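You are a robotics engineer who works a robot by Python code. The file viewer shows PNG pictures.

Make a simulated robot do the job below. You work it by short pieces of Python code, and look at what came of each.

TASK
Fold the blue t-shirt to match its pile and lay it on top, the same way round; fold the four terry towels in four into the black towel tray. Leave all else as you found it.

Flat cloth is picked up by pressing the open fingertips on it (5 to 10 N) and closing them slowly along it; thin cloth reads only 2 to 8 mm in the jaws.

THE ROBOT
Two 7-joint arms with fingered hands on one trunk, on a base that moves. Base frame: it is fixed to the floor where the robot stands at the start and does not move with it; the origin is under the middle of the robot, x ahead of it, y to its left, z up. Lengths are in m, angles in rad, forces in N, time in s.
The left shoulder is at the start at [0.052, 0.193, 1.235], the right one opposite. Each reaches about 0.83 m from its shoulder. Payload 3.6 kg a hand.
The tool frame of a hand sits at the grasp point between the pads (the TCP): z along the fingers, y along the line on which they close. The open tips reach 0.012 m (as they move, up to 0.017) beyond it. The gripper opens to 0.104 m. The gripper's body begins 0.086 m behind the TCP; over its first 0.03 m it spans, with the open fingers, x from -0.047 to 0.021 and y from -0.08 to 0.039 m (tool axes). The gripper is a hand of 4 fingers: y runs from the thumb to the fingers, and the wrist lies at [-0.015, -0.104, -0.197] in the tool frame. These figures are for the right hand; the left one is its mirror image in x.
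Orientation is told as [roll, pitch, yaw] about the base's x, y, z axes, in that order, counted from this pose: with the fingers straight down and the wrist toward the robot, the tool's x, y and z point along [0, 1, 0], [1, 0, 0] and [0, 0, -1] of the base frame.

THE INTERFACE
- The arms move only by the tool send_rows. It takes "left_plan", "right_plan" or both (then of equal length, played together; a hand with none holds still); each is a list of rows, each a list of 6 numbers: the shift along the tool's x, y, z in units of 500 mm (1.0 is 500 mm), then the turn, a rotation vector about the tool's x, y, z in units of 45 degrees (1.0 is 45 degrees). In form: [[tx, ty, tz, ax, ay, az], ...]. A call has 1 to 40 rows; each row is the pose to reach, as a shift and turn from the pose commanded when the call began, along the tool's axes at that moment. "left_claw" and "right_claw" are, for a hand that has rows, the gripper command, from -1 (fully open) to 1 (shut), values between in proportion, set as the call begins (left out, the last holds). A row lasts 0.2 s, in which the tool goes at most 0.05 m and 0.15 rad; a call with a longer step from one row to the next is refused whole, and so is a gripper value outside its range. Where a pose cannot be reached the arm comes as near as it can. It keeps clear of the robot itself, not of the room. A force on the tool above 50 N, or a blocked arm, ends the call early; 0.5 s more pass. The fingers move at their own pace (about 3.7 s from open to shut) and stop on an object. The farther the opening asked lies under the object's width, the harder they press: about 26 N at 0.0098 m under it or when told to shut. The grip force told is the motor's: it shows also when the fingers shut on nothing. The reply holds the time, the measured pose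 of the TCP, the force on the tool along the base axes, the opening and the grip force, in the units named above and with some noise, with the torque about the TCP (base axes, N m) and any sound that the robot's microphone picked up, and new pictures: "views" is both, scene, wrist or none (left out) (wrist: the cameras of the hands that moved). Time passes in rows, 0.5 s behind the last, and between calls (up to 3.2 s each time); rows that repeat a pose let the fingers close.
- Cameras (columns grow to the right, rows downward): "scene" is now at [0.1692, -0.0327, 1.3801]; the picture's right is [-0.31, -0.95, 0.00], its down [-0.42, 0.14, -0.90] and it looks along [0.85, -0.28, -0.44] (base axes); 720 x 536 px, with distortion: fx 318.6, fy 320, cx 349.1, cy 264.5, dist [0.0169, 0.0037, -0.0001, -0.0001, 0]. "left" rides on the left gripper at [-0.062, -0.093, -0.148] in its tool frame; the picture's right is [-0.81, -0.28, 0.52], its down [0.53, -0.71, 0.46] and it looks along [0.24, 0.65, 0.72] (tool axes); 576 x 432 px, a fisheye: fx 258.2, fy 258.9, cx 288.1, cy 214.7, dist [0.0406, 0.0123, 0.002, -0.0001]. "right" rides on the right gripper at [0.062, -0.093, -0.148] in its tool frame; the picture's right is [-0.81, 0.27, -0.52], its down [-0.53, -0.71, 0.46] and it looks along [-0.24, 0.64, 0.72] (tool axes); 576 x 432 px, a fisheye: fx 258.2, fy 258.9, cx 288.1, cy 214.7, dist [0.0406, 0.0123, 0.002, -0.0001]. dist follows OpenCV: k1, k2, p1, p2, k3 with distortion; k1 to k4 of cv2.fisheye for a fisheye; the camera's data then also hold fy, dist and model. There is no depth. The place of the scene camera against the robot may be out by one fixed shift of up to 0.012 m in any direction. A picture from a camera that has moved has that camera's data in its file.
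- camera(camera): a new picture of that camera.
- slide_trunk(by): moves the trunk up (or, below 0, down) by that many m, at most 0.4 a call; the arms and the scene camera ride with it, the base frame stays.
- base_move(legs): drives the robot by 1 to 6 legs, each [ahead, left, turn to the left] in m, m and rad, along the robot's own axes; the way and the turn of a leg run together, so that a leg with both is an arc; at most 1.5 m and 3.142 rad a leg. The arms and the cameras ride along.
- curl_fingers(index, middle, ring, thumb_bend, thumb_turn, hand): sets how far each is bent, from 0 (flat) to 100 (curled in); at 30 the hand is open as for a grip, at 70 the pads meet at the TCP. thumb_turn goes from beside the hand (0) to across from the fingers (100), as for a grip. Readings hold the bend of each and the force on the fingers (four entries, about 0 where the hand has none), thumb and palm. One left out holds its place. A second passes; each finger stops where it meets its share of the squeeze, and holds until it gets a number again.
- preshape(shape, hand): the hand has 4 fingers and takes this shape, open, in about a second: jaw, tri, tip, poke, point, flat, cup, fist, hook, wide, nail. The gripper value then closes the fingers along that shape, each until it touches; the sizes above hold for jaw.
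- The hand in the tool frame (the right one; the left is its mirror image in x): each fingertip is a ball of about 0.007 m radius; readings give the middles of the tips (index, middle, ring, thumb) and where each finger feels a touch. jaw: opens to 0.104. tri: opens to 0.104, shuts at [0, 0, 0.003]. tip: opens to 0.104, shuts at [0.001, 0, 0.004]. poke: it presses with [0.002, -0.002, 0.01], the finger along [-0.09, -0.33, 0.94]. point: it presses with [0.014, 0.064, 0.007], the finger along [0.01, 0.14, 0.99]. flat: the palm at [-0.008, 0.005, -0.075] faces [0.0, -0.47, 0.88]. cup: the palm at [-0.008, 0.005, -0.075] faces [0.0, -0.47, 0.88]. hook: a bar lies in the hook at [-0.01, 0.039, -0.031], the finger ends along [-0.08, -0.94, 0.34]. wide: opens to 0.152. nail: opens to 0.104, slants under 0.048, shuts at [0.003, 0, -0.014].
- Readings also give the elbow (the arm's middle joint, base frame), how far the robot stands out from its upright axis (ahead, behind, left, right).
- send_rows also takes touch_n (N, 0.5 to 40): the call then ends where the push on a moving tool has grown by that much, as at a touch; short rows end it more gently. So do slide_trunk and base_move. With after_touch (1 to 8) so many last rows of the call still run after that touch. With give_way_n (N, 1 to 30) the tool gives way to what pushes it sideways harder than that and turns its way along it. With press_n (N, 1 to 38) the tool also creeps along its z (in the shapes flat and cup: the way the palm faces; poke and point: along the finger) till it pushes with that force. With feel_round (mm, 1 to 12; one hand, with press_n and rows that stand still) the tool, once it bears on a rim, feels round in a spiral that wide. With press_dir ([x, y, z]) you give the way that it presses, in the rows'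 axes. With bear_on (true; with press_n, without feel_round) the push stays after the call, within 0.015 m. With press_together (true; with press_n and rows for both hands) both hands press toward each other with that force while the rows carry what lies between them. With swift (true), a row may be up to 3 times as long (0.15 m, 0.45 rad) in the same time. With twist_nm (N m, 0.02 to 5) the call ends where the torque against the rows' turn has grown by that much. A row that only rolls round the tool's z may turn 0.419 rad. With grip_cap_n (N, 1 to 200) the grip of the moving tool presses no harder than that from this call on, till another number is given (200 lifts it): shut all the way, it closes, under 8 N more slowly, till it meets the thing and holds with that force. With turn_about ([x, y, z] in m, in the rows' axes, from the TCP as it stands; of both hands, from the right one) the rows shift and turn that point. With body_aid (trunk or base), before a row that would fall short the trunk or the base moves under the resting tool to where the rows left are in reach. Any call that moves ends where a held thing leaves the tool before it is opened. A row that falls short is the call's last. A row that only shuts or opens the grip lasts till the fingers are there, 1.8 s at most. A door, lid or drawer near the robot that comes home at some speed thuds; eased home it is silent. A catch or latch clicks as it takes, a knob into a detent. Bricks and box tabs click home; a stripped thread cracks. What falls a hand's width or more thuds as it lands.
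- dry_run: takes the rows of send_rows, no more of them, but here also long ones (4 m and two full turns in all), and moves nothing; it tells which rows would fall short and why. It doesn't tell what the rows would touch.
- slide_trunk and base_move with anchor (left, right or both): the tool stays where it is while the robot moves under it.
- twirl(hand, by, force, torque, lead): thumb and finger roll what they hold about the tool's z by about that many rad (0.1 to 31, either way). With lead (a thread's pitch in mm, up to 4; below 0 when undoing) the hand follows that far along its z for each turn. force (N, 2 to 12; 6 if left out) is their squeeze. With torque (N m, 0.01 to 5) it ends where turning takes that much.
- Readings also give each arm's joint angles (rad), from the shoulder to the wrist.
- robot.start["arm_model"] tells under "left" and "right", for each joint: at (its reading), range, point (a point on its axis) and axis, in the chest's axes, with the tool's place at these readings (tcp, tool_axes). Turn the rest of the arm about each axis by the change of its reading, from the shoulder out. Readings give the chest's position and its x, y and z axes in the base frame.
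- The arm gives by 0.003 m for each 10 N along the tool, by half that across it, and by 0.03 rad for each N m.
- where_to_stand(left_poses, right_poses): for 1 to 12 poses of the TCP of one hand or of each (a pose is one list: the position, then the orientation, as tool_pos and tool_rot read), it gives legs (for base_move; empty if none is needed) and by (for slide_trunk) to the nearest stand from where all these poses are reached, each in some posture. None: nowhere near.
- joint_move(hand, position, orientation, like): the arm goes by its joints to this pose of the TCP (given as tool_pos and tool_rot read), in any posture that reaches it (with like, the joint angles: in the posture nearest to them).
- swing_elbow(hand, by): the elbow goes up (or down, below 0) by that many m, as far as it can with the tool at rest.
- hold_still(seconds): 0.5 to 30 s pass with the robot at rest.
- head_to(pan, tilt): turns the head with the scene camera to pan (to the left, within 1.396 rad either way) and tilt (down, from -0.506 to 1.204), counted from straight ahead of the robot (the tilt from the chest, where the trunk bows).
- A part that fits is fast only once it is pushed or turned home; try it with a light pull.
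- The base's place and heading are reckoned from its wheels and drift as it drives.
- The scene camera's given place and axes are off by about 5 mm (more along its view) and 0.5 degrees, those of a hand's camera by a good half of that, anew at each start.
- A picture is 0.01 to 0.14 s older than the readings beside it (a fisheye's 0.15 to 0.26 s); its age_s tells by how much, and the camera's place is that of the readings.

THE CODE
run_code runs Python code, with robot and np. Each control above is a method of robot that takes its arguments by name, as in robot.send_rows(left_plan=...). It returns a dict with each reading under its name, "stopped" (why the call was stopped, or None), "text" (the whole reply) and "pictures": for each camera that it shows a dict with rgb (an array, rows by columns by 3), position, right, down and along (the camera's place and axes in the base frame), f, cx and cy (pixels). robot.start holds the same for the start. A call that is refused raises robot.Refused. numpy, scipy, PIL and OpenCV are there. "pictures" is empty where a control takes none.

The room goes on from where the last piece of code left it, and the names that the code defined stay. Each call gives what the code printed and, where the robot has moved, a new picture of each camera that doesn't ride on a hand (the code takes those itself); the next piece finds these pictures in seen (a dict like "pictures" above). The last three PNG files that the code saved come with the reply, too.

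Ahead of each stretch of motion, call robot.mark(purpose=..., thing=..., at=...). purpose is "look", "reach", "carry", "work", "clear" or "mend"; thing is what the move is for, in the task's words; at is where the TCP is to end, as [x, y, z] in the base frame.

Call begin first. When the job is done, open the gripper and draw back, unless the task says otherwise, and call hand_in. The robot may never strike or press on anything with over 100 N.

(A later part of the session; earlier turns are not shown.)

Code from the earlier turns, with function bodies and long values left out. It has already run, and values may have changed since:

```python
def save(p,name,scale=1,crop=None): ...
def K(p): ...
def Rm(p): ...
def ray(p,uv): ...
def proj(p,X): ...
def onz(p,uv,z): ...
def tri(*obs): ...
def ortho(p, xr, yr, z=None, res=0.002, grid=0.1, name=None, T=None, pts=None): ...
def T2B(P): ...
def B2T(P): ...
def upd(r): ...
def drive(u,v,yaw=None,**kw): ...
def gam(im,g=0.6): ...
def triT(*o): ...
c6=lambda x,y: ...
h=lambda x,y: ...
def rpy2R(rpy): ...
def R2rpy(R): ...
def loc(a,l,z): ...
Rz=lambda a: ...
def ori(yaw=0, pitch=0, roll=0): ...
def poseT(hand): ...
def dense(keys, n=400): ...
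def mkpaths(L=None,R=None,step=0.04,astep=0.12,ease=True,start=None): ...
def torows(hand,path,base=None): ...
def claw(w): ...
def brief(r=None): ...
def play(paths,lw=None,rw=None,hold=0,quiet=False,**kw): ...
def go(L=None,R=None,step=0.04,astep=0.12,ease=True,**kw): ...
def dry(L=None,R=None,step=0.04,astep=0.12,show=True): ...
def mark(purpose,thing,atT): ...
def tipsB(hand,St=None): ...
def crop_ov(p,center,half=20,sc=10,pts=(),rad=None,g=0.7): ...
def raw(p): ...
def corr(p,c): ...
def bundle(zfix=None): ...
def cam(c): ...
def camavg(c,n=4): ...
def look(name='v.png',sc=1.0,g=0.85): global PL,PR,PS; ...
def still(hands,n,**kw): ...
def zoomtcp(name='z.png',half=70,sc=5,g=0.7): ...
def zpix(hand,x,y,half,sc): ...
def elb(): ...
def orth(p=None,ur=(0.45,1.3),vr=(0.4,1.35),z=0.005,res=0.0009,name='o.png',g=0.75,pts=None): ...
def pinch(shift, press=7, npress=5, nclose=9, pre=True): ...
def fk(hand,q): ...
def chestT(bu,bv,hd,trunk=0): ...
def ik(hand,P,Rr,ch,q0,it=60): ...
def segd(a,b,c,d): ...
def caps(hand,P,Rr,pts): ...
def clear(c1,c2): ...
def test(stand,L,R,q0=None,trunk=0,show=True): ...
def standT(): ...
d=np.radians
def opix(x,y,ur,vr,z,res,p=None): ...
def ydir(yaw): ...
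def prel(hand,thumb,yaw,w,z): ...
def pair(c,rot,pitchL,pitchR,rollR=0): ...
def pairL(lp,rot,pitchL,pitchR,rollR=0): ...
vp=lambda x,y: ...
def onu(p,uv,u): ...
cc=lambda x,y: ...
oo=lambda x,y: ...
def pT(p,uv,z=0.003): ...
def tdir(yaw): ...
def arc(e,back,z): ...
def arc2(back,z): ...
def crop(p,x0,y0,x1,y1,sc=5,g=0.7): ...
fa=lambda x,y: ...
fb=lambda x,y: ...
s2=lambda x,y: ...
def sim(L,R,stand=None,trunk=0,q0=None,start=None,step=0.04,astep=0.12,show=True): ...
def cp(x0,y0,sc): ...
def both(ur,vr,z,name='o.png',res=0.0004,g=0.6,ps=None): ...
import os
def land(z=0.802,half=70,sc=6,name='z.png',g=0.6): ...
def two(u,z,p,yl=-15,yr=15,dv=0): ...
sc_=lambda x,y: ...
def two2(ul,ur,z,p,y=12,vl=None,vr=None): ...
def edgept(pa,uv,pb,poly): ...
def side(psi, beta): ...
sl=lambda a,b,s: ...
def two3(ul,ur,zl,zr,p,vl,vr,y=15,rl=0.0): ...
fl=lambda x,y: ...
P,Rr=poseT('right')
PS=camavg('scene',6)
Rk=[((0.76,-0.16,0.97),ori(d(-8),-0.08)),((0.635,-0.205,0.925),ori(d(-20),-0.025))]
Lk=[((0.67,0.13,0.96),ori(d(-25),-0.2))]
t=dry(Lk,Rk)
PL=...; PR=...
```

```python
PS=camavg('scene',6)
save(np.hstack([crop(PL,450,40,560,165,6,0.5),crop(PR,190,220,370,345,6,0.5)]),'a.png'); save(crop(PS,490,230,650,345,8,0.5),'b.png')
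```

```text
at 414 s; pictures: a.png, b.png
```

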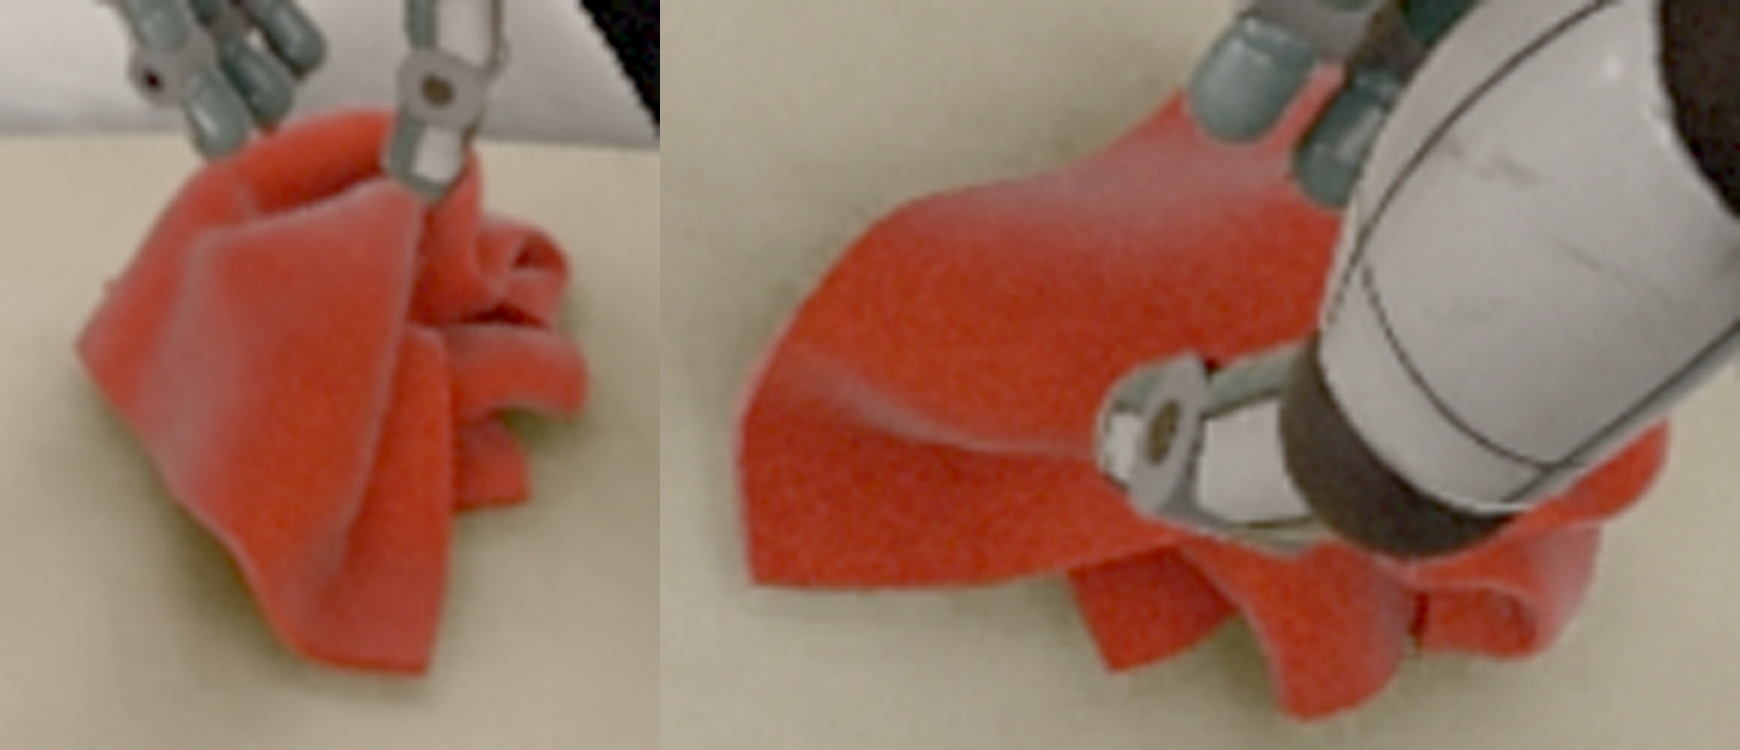

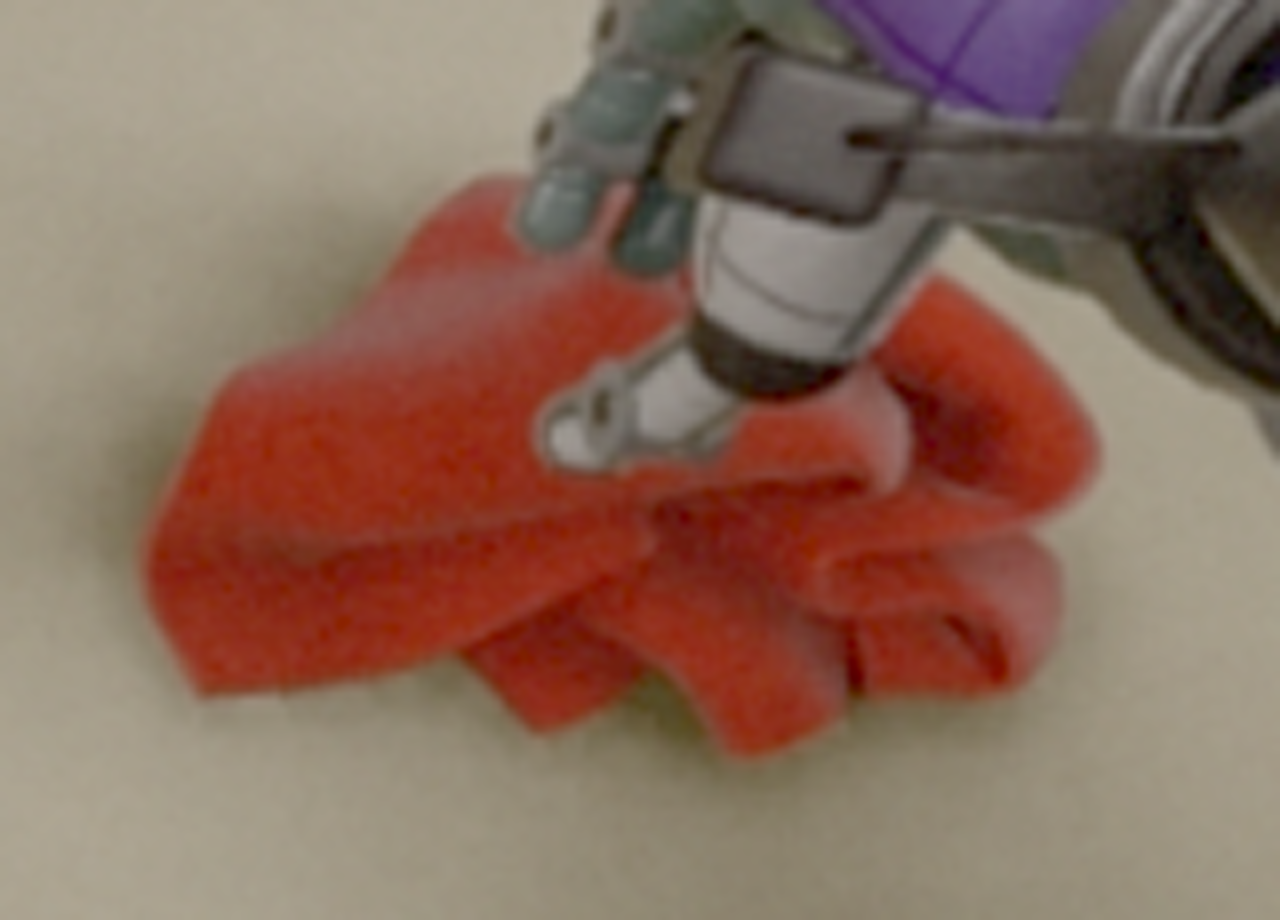

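```python
fs=cp(490,230,8); fl=cp(450,40,6); fr0=cp(190,220,6); fr=lambda x,y:fr0(x-660,y)
for nm,s,l,r_ in (('C1',(200,696),(428,674),(752,584)),('C2',(540,735),(529,498),(1112,673)),('bend',(145,560),(300,655),(738,440)),('ridge',(300,555),(335,560),(900,430)),('peak',(235,375),(230,545),(900,210))):
    print(nm,triT((PS,fs(*s)),(PL,fl(*l)),(PR,fr(*r_))))
polyR=[fr(*p) for p in ((752,584),(950,588),(1070,568),(1160,545))]
for p in ((438,620),(447,560),(452,510)): print('near edge',edgept(PL,fl(*p),PR,polyR))
polyR=[fr(*p) for p in ((752,584),(738,440),(770,340),(830,260),(910,205),(1050,170))]
for p in ((360,668),(300,655),(262,600),(230,545),(170,485)): print('left edge',edgept(PL,fl(*p),PR,polyR))
orth(PR,(0.55,0.8),(-0.4,-0.1),z=0.005,res=0.0004,name='o.png',g=0.55)
```

```text
C1 (array([ 0.6138, -0.1782,  0.804 ]), [[0.3, 0.5], [1.7, 0.2], [-0.6, -3.2]])
C2 (array([ 0.6045, -0.247 ,  0.8059]), [[-0.0, 0.2], [2.1, 0.0], [-0.5, -3.0]])
bend (array([ 0.6419, -0.1719,  0.8084]), [[0.1, 2.0], [2.9, -0.3], [-0.5, -7.0]])
ridge (array([ 0.6437, -0.2024,  0.8127]), [[-1.3, 0.6], [1.9, -0.4], [1.0, -3.0]])
peak (array([ 0.6776, -0.195 ,  0.8224]), [[-0.7, 4.0], [-4.0, -3.6], [-0.2, 0.4]])
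near edge (array([ 0.6465, -0.3002,  0.7123]), np.float64(0.1))
near edge (array([ 0.6405, -0.2884,  0.7465]), np.float64(0.1))
near edge (array([ 0.6346, -0.2742,  0.7761]), np.float64(0.7))
left edge (array([ 0.6324, -0.1749,  0.8039]), np.float64(0.3))
left edge (array([ 0.6485, -0.1773,  0.8016]), np.float64(0.1))
left edge (array([ 0.6579, -0.179 ,  0.8151]), np.float64(0.2))
left edge (array([ 0.6674, -0.1849,  0.8252]), np.float64(0.1))
left edge (array([ 0.7047, -0.2345,  0.8011]), np.float64(0.2))
at 414 s; pictures: o.png
```

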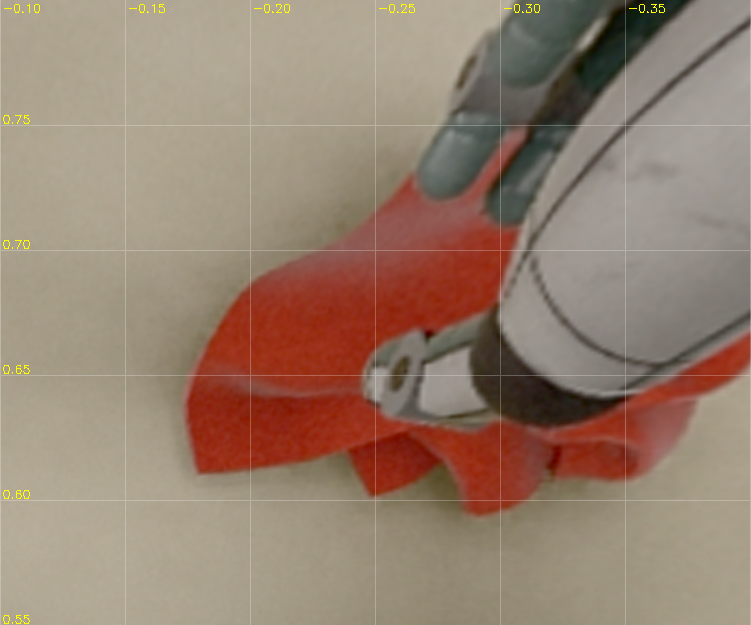

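```python
Rk=[((0.644,-0.198,0.865),ori(d(-23),-0.025)),((0.646,-0.198,0.822),ori(d(-23),-0.025))]
t=dry(None,Rk)
if 'every row' in t:
    go(None,Rk,rw=0.029,step=0.025); look(); land(0.802)
```

```text
4 rows: every row is in reach
stopped: None | t 415.9 | []
  left T [0.6691 0.1306 0.9606] rpy [ 0.   -0.2  -0.44] F [0.5, -0.7, 0.1] w 0.0403 g 0.1 ff [0.0, 0.1, 0.0, 0.0, 0.0, 0.0]
  right T [ 0.6464 -0.1975  0.8227] rpy [-0.01 -0.02 -0.4 ] F [0.4, 0.6, 4.1] w 0.0288 g 0.1 ff [0.1, 0.0, 0.1, 0.0, 0.0, 0.1]
at 416 s; pictures: scene, v.png, z.png
```

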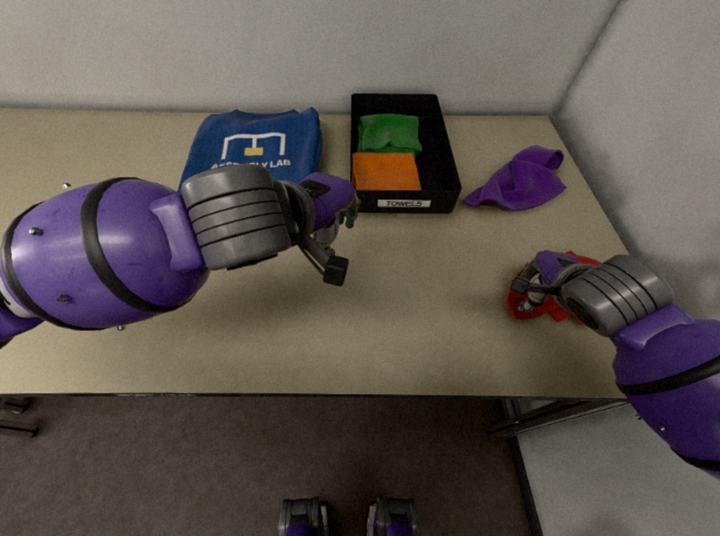

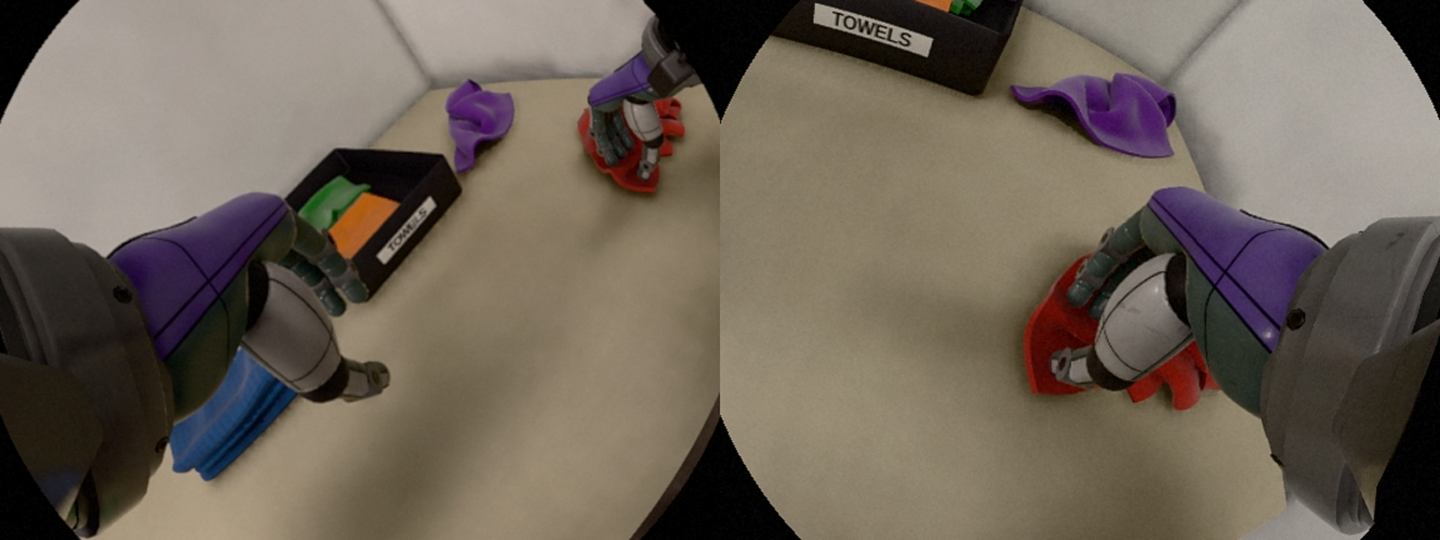

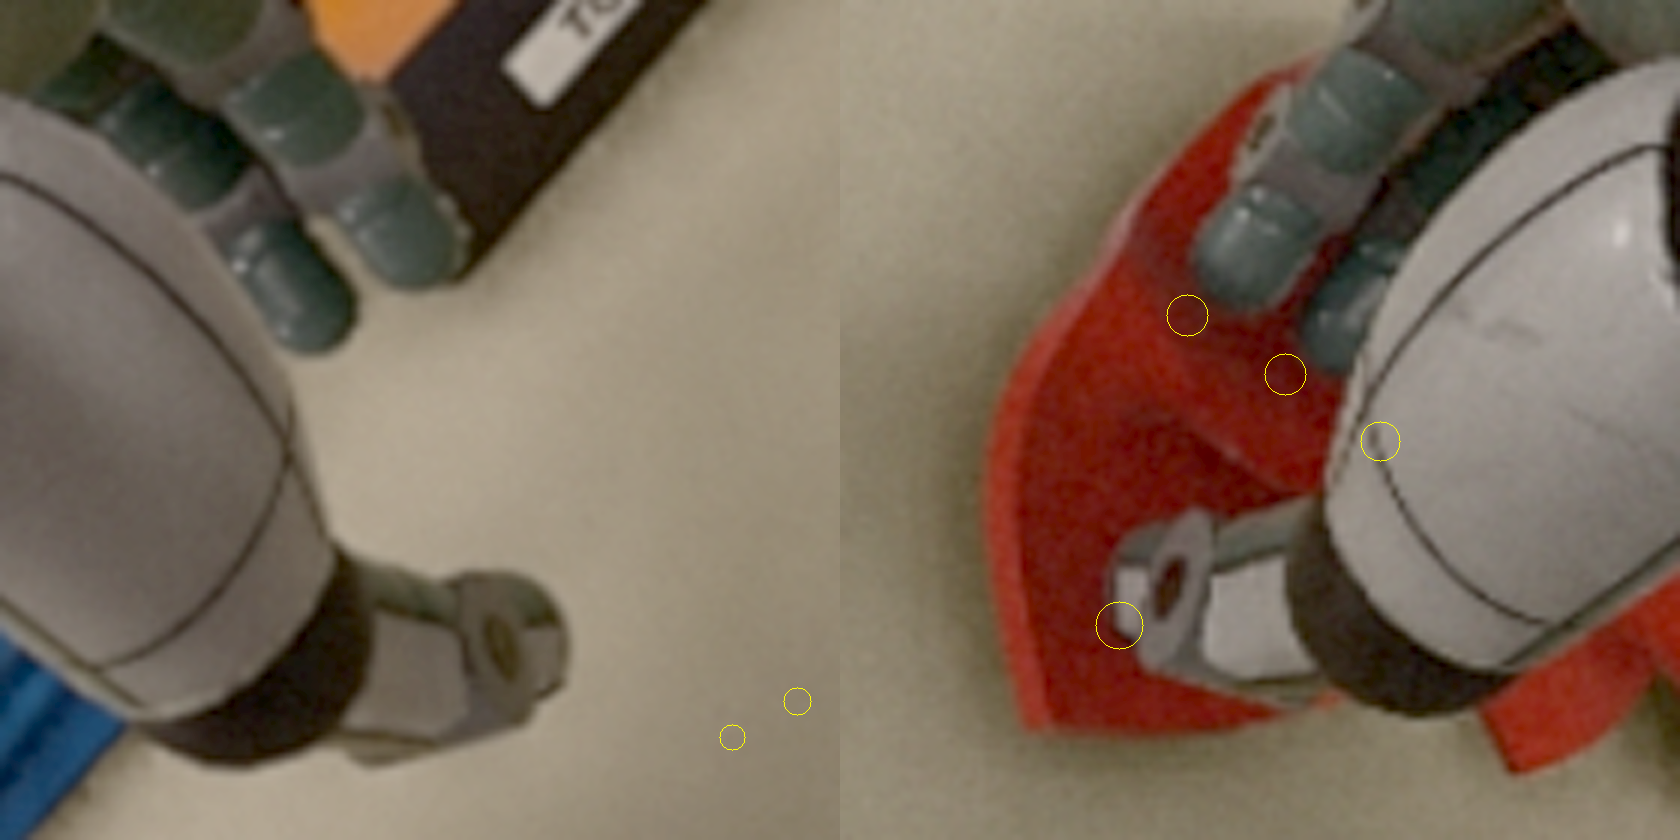

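```python
mark('work','red towel',(0.78,-0.02,1.17))
P,Rr=poseT('right')
go(None,[(P+[-0.003,0.001,-0.003],ori(d(-23),-0.14))],quiet=True)
pinch({'right':(0,0,0)},press=7,npress=3,nclose=8)
P,Rr=poseT('right')
go(None,[(P+[0,0.002,0.025],Rr),(P+[0.005,0.025,0.085],ori(d(-15),-0.12))],step=0.022)
look(); zoomtcp(half=90,sc=4.5,g=0.55)
```

```text
stopped: None | t 417.7 | []
  left T [0.6691 0.1306 0.9605] rpy [ 0.   -0.2  -0.44] F [0.2, -0.8, 0.4] w 0.0403 g 0.0 ff [0.0, 0.1, 0.0, 0.0, 0.0, 0.0]
  right T [ 0.6438 -0.1967  0.8188] rpy [ 0.   -0.15 -0.4 ] F [0.7, 0.4, 4.8] w 0.031 g 0.1 ff [0.1, 0.0, 0.0, 0.1, 0.0, 0.1]
stopped: stopped in row 8 (right hand): the held thing left the tool; the commanded pose is now the measured one | t 420.7 | []
  left T [0.6693 0.1305 0.9607] rpy [ 0.   -0.2  -0.44] F [0.5, -0.7, 0.6] w 0.0403 g 0.0 ff [0.1, 0.1, 0.1, 0.0, 0.0, 0.0]
  right T [ 0.6444 -0.1971  0.8157] rpy [-0.   -0.14 -0.4 ] F [0.9, -0.1, 2.9] w 0.0 g 26.6 ff [0.1, 0.0, 0.0, 0.1, 0.0, 0.0]
stopped: None | t 422.4 | []
  left T [0.6692 0.1304 0.9606] rpy [ 0.   -0.2  -0.44] F [0.5, -0.6, 0.2] w 0.0403 g 0.0 ff [0.0, 0.0, 0.0, 0.1, 0.0, 0.1]
  right T [ 0.649  -0.1728  0.8999] rpy [-0.   -0.12 -0.26] F [0.6, -0.1, -0.2] w 0.0 g 3.3 ff [0.0, 0.0, 0.1, 0.0, 0.0, 0.0]
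at 422 s; pictures: scene, v.png, z.png
```

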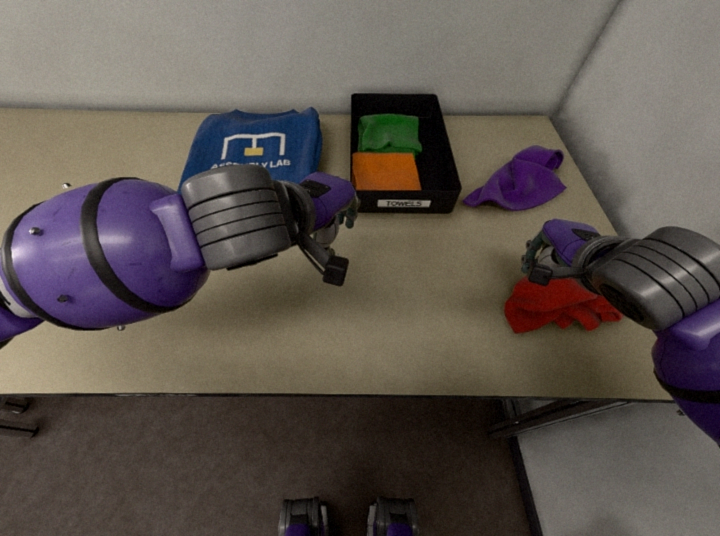

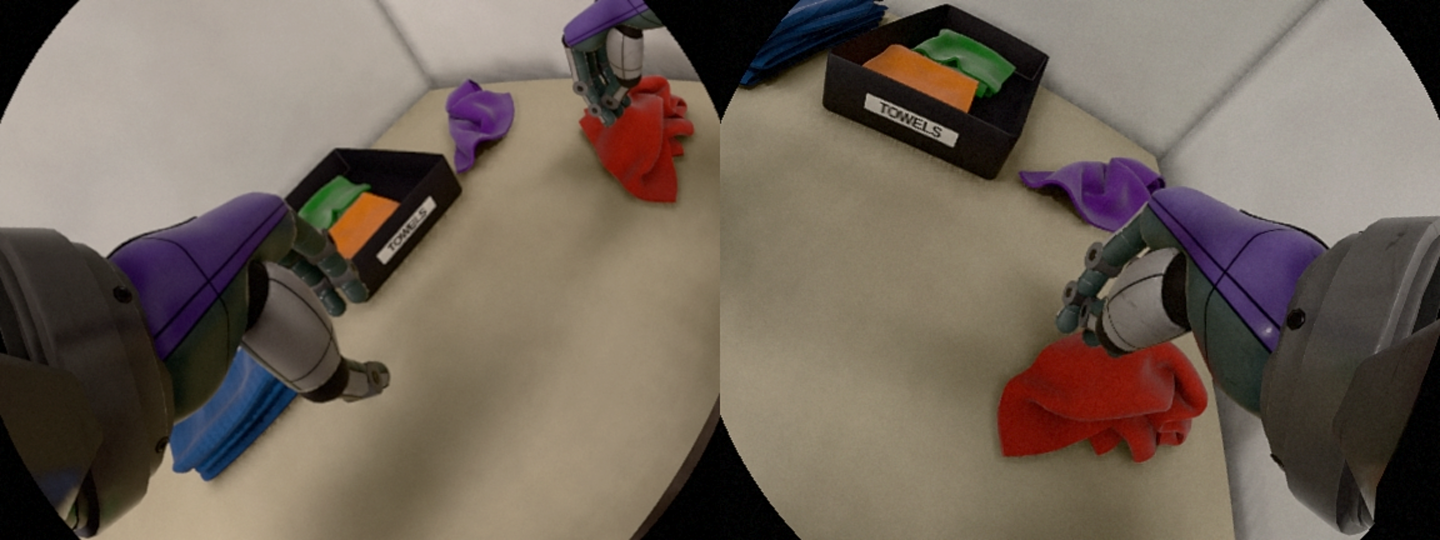

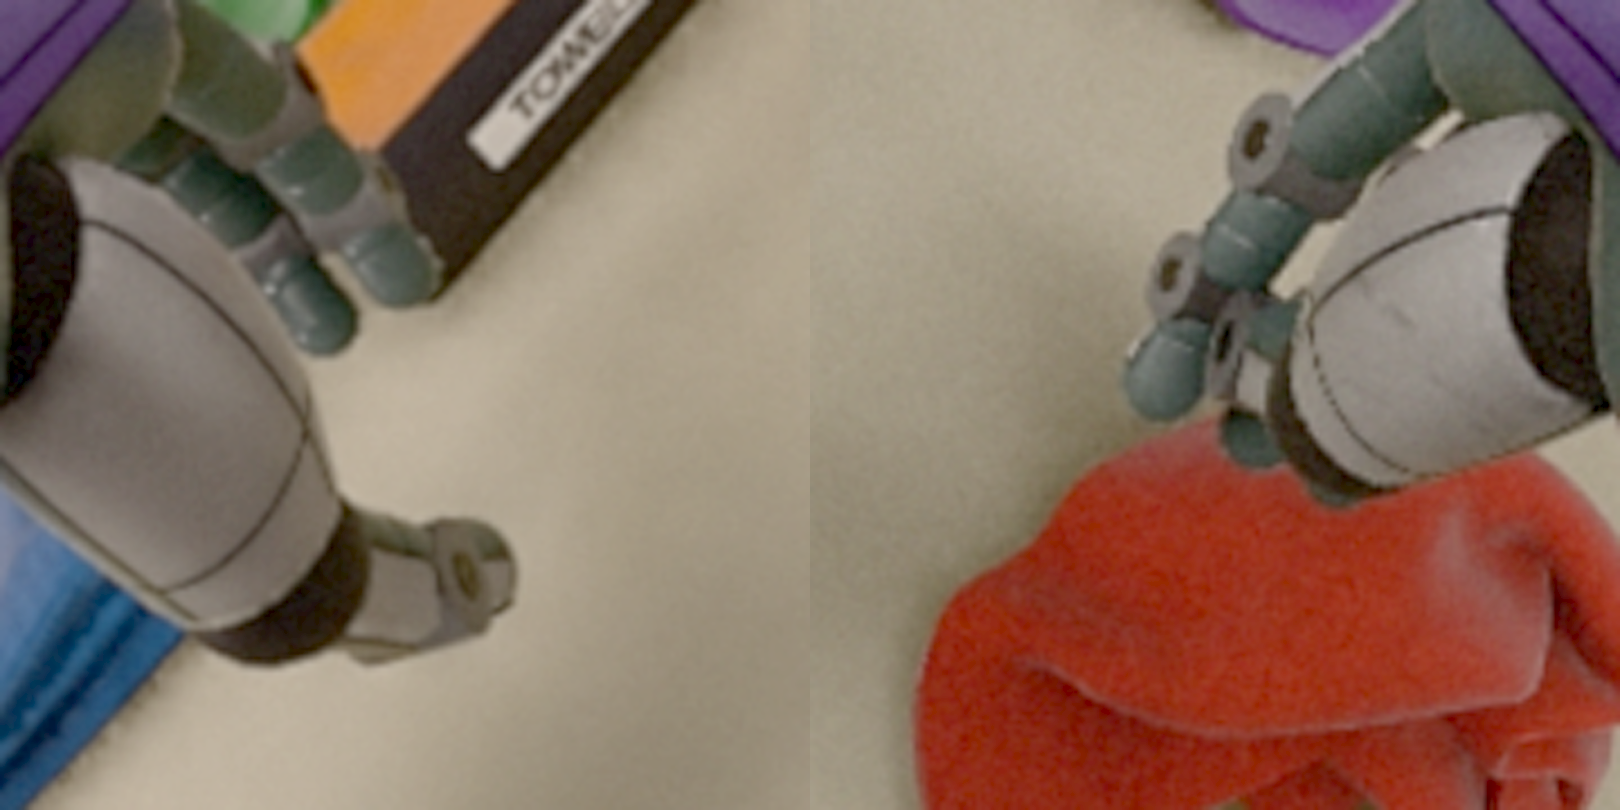

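```python
PR=camavg('right',5); PL=camavg('left',5); PS=camavg('scene',5)
save(np.hstack([crop(PL,455,50,565,175,6,0.5),crop(PR,210,255,400,380,6,0.5)]),'a.png'); save(crop(PS,490,250,650,345,8,0.5),'b.png')
orth(PR,(0.55,0.8),(-0.4,-0.1),z=0.005,res=0.0004,name='o.png',g=0.55)
```

```text
at 422 s; pictures: a.png, b.png, o.png
```

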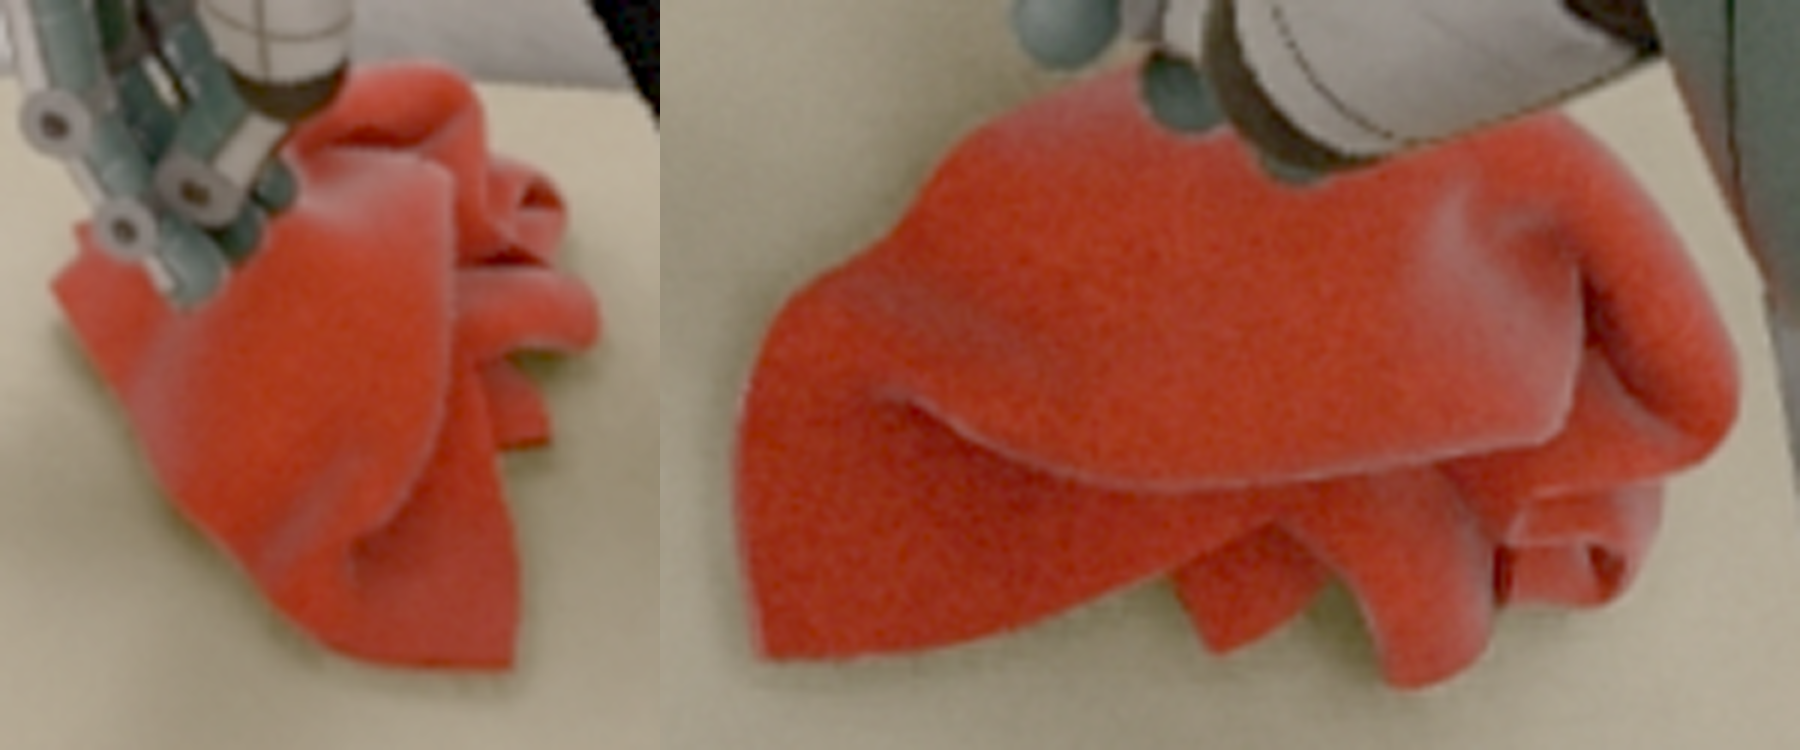

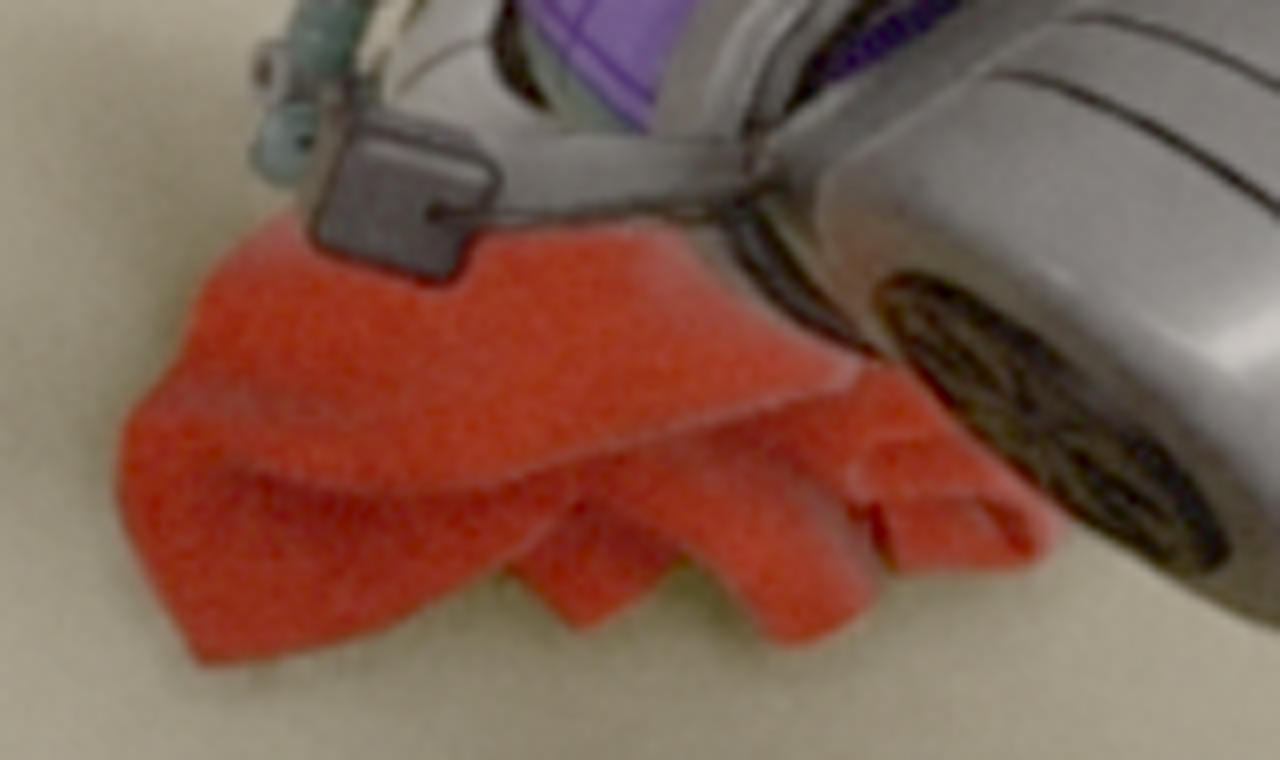

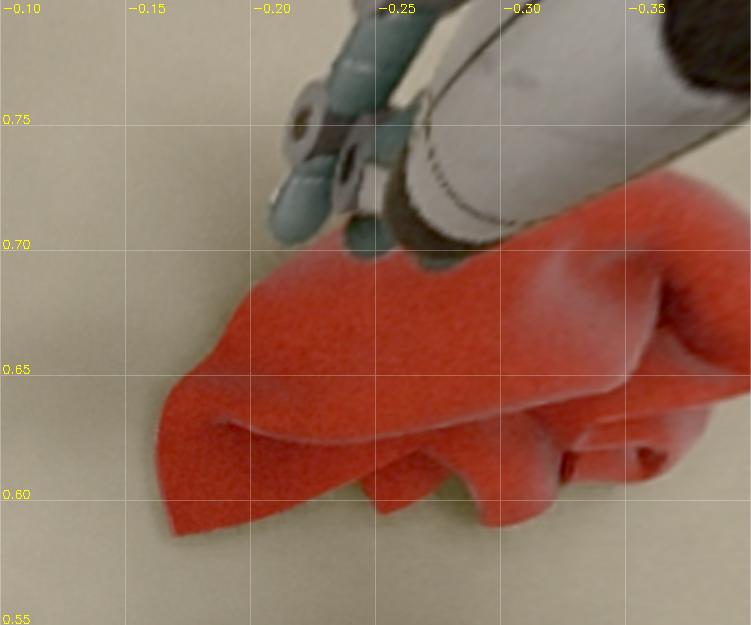

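```python
fs=cp(490,250,8); fl=cp(455,50,6); fr0=cp(210,255,6); fr=lambda x,y:fr0(x-660,y)
for nm,s,l,r_ in (('C1',(203,665),(513,668),(760,660)),('C2',(580,630),(551,440),(1217,654)),('ridge end',(225,465),(350,545),(890,395)),('fold',(575,480),(478,365),(1275,518))):
    print(nm,triT((PS,fs(*s)),(PL,fl(*l)),(PR,fr(*r_))))
polyL=[fl(*p) for p in ((350,545),(395,510),(430,450),(448,370),(452,250))]
for p in ((950,425),(1020,458),(1100,483),(1200,488),(1350,473)): print('ridge',edgept(PR,fr(*p),PL,polyL))
polyL=[fl(*p) for p in ((513,668),(420,668),(345,660),(290,625),(250,580),(215,535),(160,480))]
for p in ((748,560),(736,460),(748,380),(785,305),(850,262)): print('left edge',edgept(PR,fr(*p),PL,polyL))
```

```text
C1 (array([ 0.5858, -0.1703,  0.8029]), [[-0.2, -0.3], [0.4, 0.4], [0.5, -0.0]])
C2 (array([ 0.5949, -0.2554,  0.8008]), [[0.3, -0.2], [0.3, 0.3], [-0.2, -0.1]])
ridge end (array([ 0.6276, -0.1822,  0.8165]), [[0.2, -1.0], [0.9, 1.0], [0.1, 0.1]])
fold (array([ 0.6143, -0.2468,  0.8282]), [[0.4, 1.3], [-1.1, -1.1], [-1.0, -0.2]])
ridge (array([ 0.6243, -0.1922,  0.8179]), np.float64(0.0))
ridge (array([ 0.6012, -0.1664,  0.8867]), np.float64(0.0))
ridge (array([ 0.6185, -0.2188,  0.8201]), np.float64(0.4))
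ridge (array([ 0.628 , -0.2589,  0.7921]), np.float64(0.1))
ridge (array([ 0.6234, -0.2641,  0.8296]), np.float64(0.2))
left edge (array([ 0.601 , -0.167 ,  0.8017]), np.float64(0.0))
left edge (array([ 0.6164, -0.1634,  0.8014]), np.float64(0.2))
left edge (array([ 0.6296, -0.1638,  0.8019]), np.float64(0.2))
left edge (array([ 0.6421, -0.1671,  0.8062]), np.float64(0.0))
left edge (array([ 0.6536, -0.179 ,  0.8031]), np.float64(0.0))
at 422 s; pictures: none, as the robot has not moved
```

```python
mark('mend','red towel',(0.617,-0.182,0.815))
Rq=ori(d(-4),-0.05,-0.2)
Rk=[((0.618,-0.180,0.862),Rq),((0.618,-0.182,0.822),Rq)]
t=dry(None,Rk)
if 'every row' in t:
    go(None,Rk,rw=0.026,step=0.018,hold=1); look(); land(0.802); print(B2T(tipsB('right')).round(4))
```

```text
5 rows: every row is in reach
stopped: None | t 424.2 | []
  left T [0.6692 0.1304 0.9607] rpy [ 0.   -0.2  -0.44] F [0.4, -0.2, 0.3] w 0.0403 g 0.0 ff [0.0, 0.1, 0.0, 0.1, 0.1, 0.0]
  right T [ 0.6179 -0.181   0.8214] rpy [-0.2  -0.05 -0.07] F [0.3, -0.1, -0.2] w 0.0274 g 0.0 ff [0.1, 0.0, 0.0, 0.0, 0.0, 0.0]
[[ 0.6382 -0.1779  0.8168]
 [ 0.6374 -0.1947  0.8208]
 [ 0.6355 -0.2084  0.8277]
 [ 0.5967 -0.1813  0.8174]]
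at 424 s; pictures: scene, v.png, z.png
```

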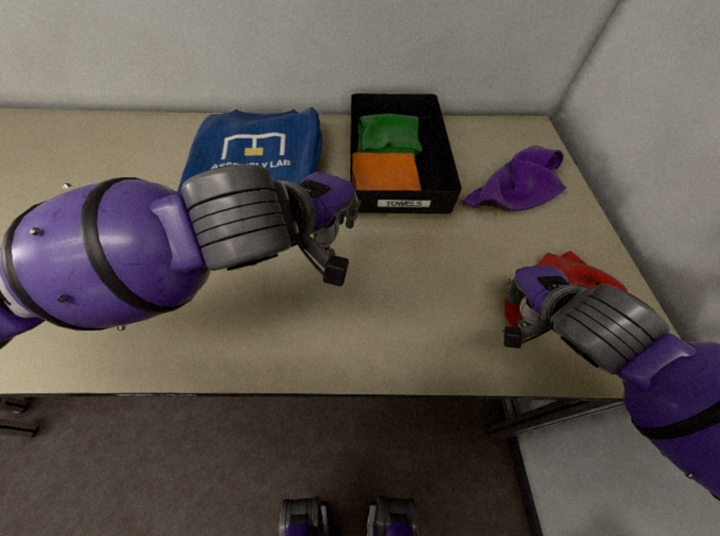

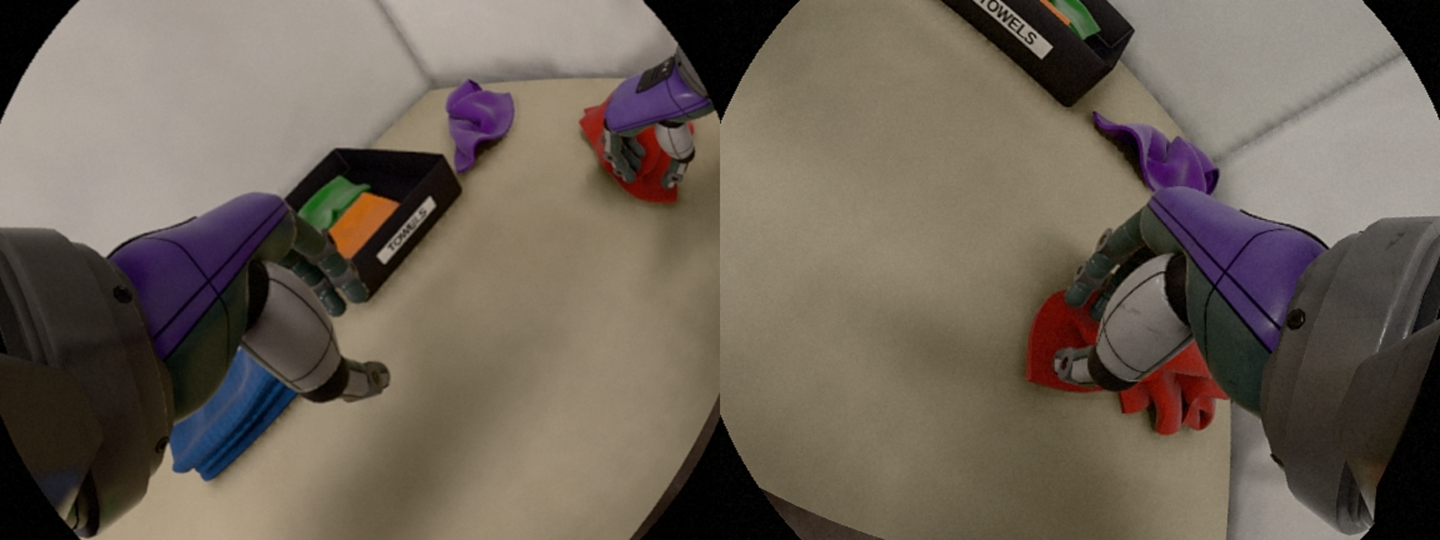

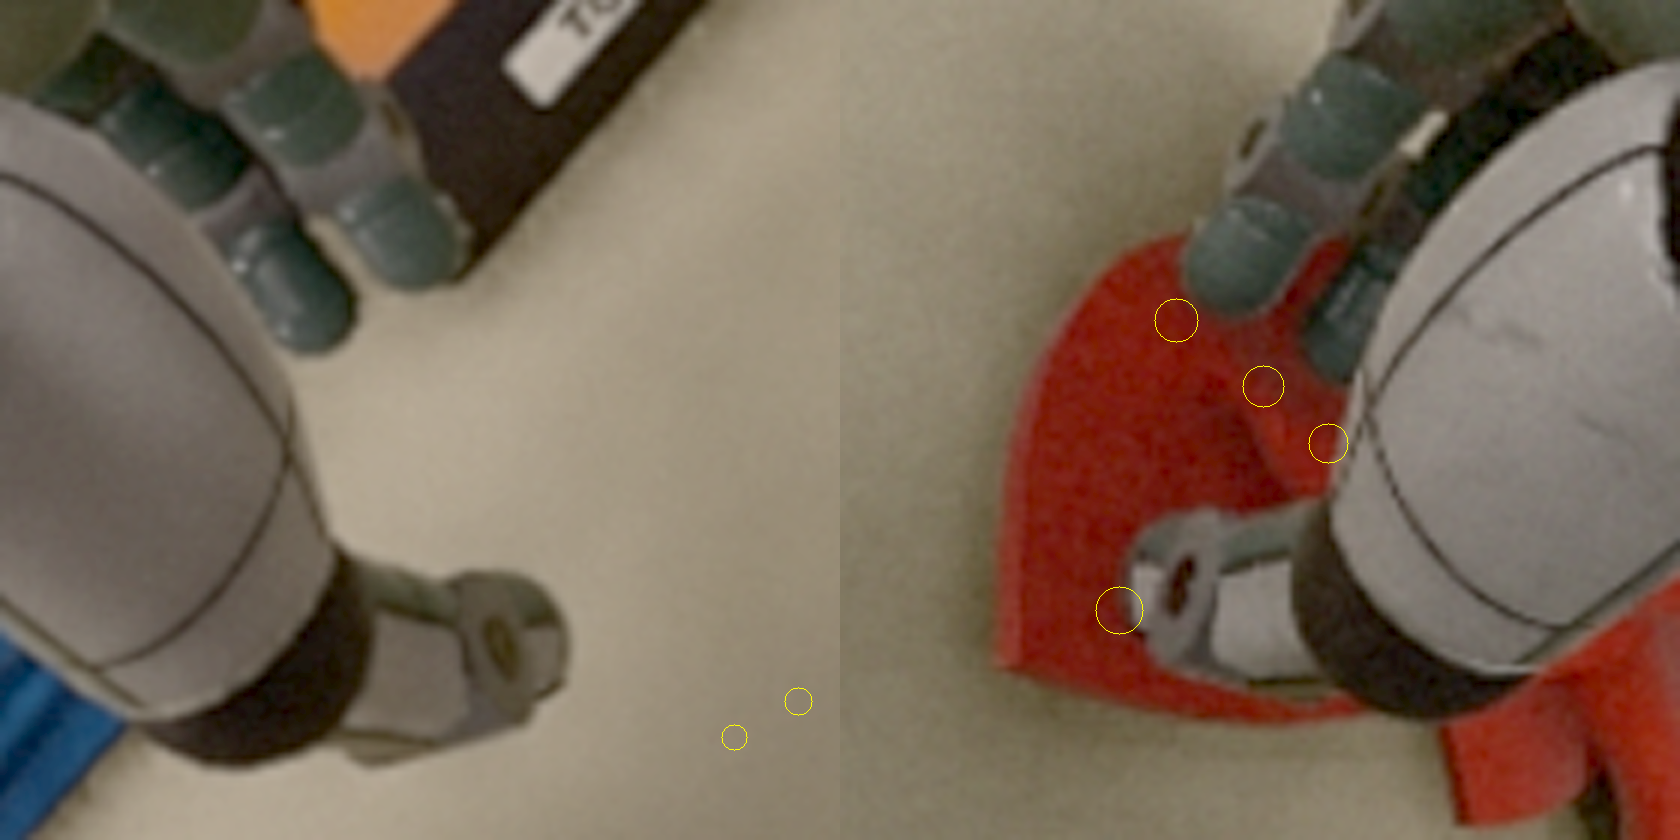

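```python
P,Rr=poseT('right')
go(None,[(P+[0.001,0,-0.005],ori(d(-4),-0.075,-0.2))],quiet=True)
pinch({'right':(0,0,0)},press=8,npress=5,nclose=8)
P,Rr=poseT('right')
go(None,[(P+[0,0.002,0.025],Rr),(P+[0.01,0.02,0.08],ori(d(0),-0.1,-0.1))],step=0.022)
look(); zoomtcp(half=90,sc=4.5,g=0.55)
```

```text
stopped: None | t 426.0 | []
  left T [0.6689 0.1308 0.9606] rpy [ 0.   -0.2  -0.44] F [0.2, -0.5, 0.6] w 0.0403 g 0.1 ff [0.1, 0.0, 0.1, 0.1, 0.1, 0.0]
  right T [ 0.6197 -0.1816  0.8156] rpy [-0.2  -0.08 -0.07] F [-0.8, 1.2, 9.5] w 0.0252 g 0.1 ff [0.0, 0.0, 0.0, 0.1, 0.0, 0.0]
stopped: None | t 429.2 | []
  left T [0.669  0.1308 0.9606] rpy [ 0.   -0.2  -0.44] F [0.5, -0.5, 0.3] w 0.0403 g 0.1 ff [0.0, 0.1, 0.1, 0.0, 0.0, 0.0]
  right T [ 0.6204 -0.1824  0.8142] rpy [-0.2  -0.08 -0.07] F [1.0, 1.0, 8.0] w 0.0 g 25.9 ff [0.1, 0.1, 0.1, 0.1, 0.0, 0.1]
stopped: None | t 430.7 | []
  left T [0.6693 0.1304 0.9606] rpy [ 0.   -0.2  -0.44] F [0.3, -0.5, 0.5] w 0.0403 g 0.0 ff [0.1, 0.0, 0.0, 0.0, 0.1, 0.1]
  right T [ 0.6294 -0.1627  0.8903] rpy [-0.1  -0.09 -0.  ] F [0.2, -0.1, -0.1] w 0.0 g 2.6 ff [0.0, 0.0, 0.0, 0.0, 0.0, 0.0]
at 431 s; pictures: scene, v.png, z.png
```

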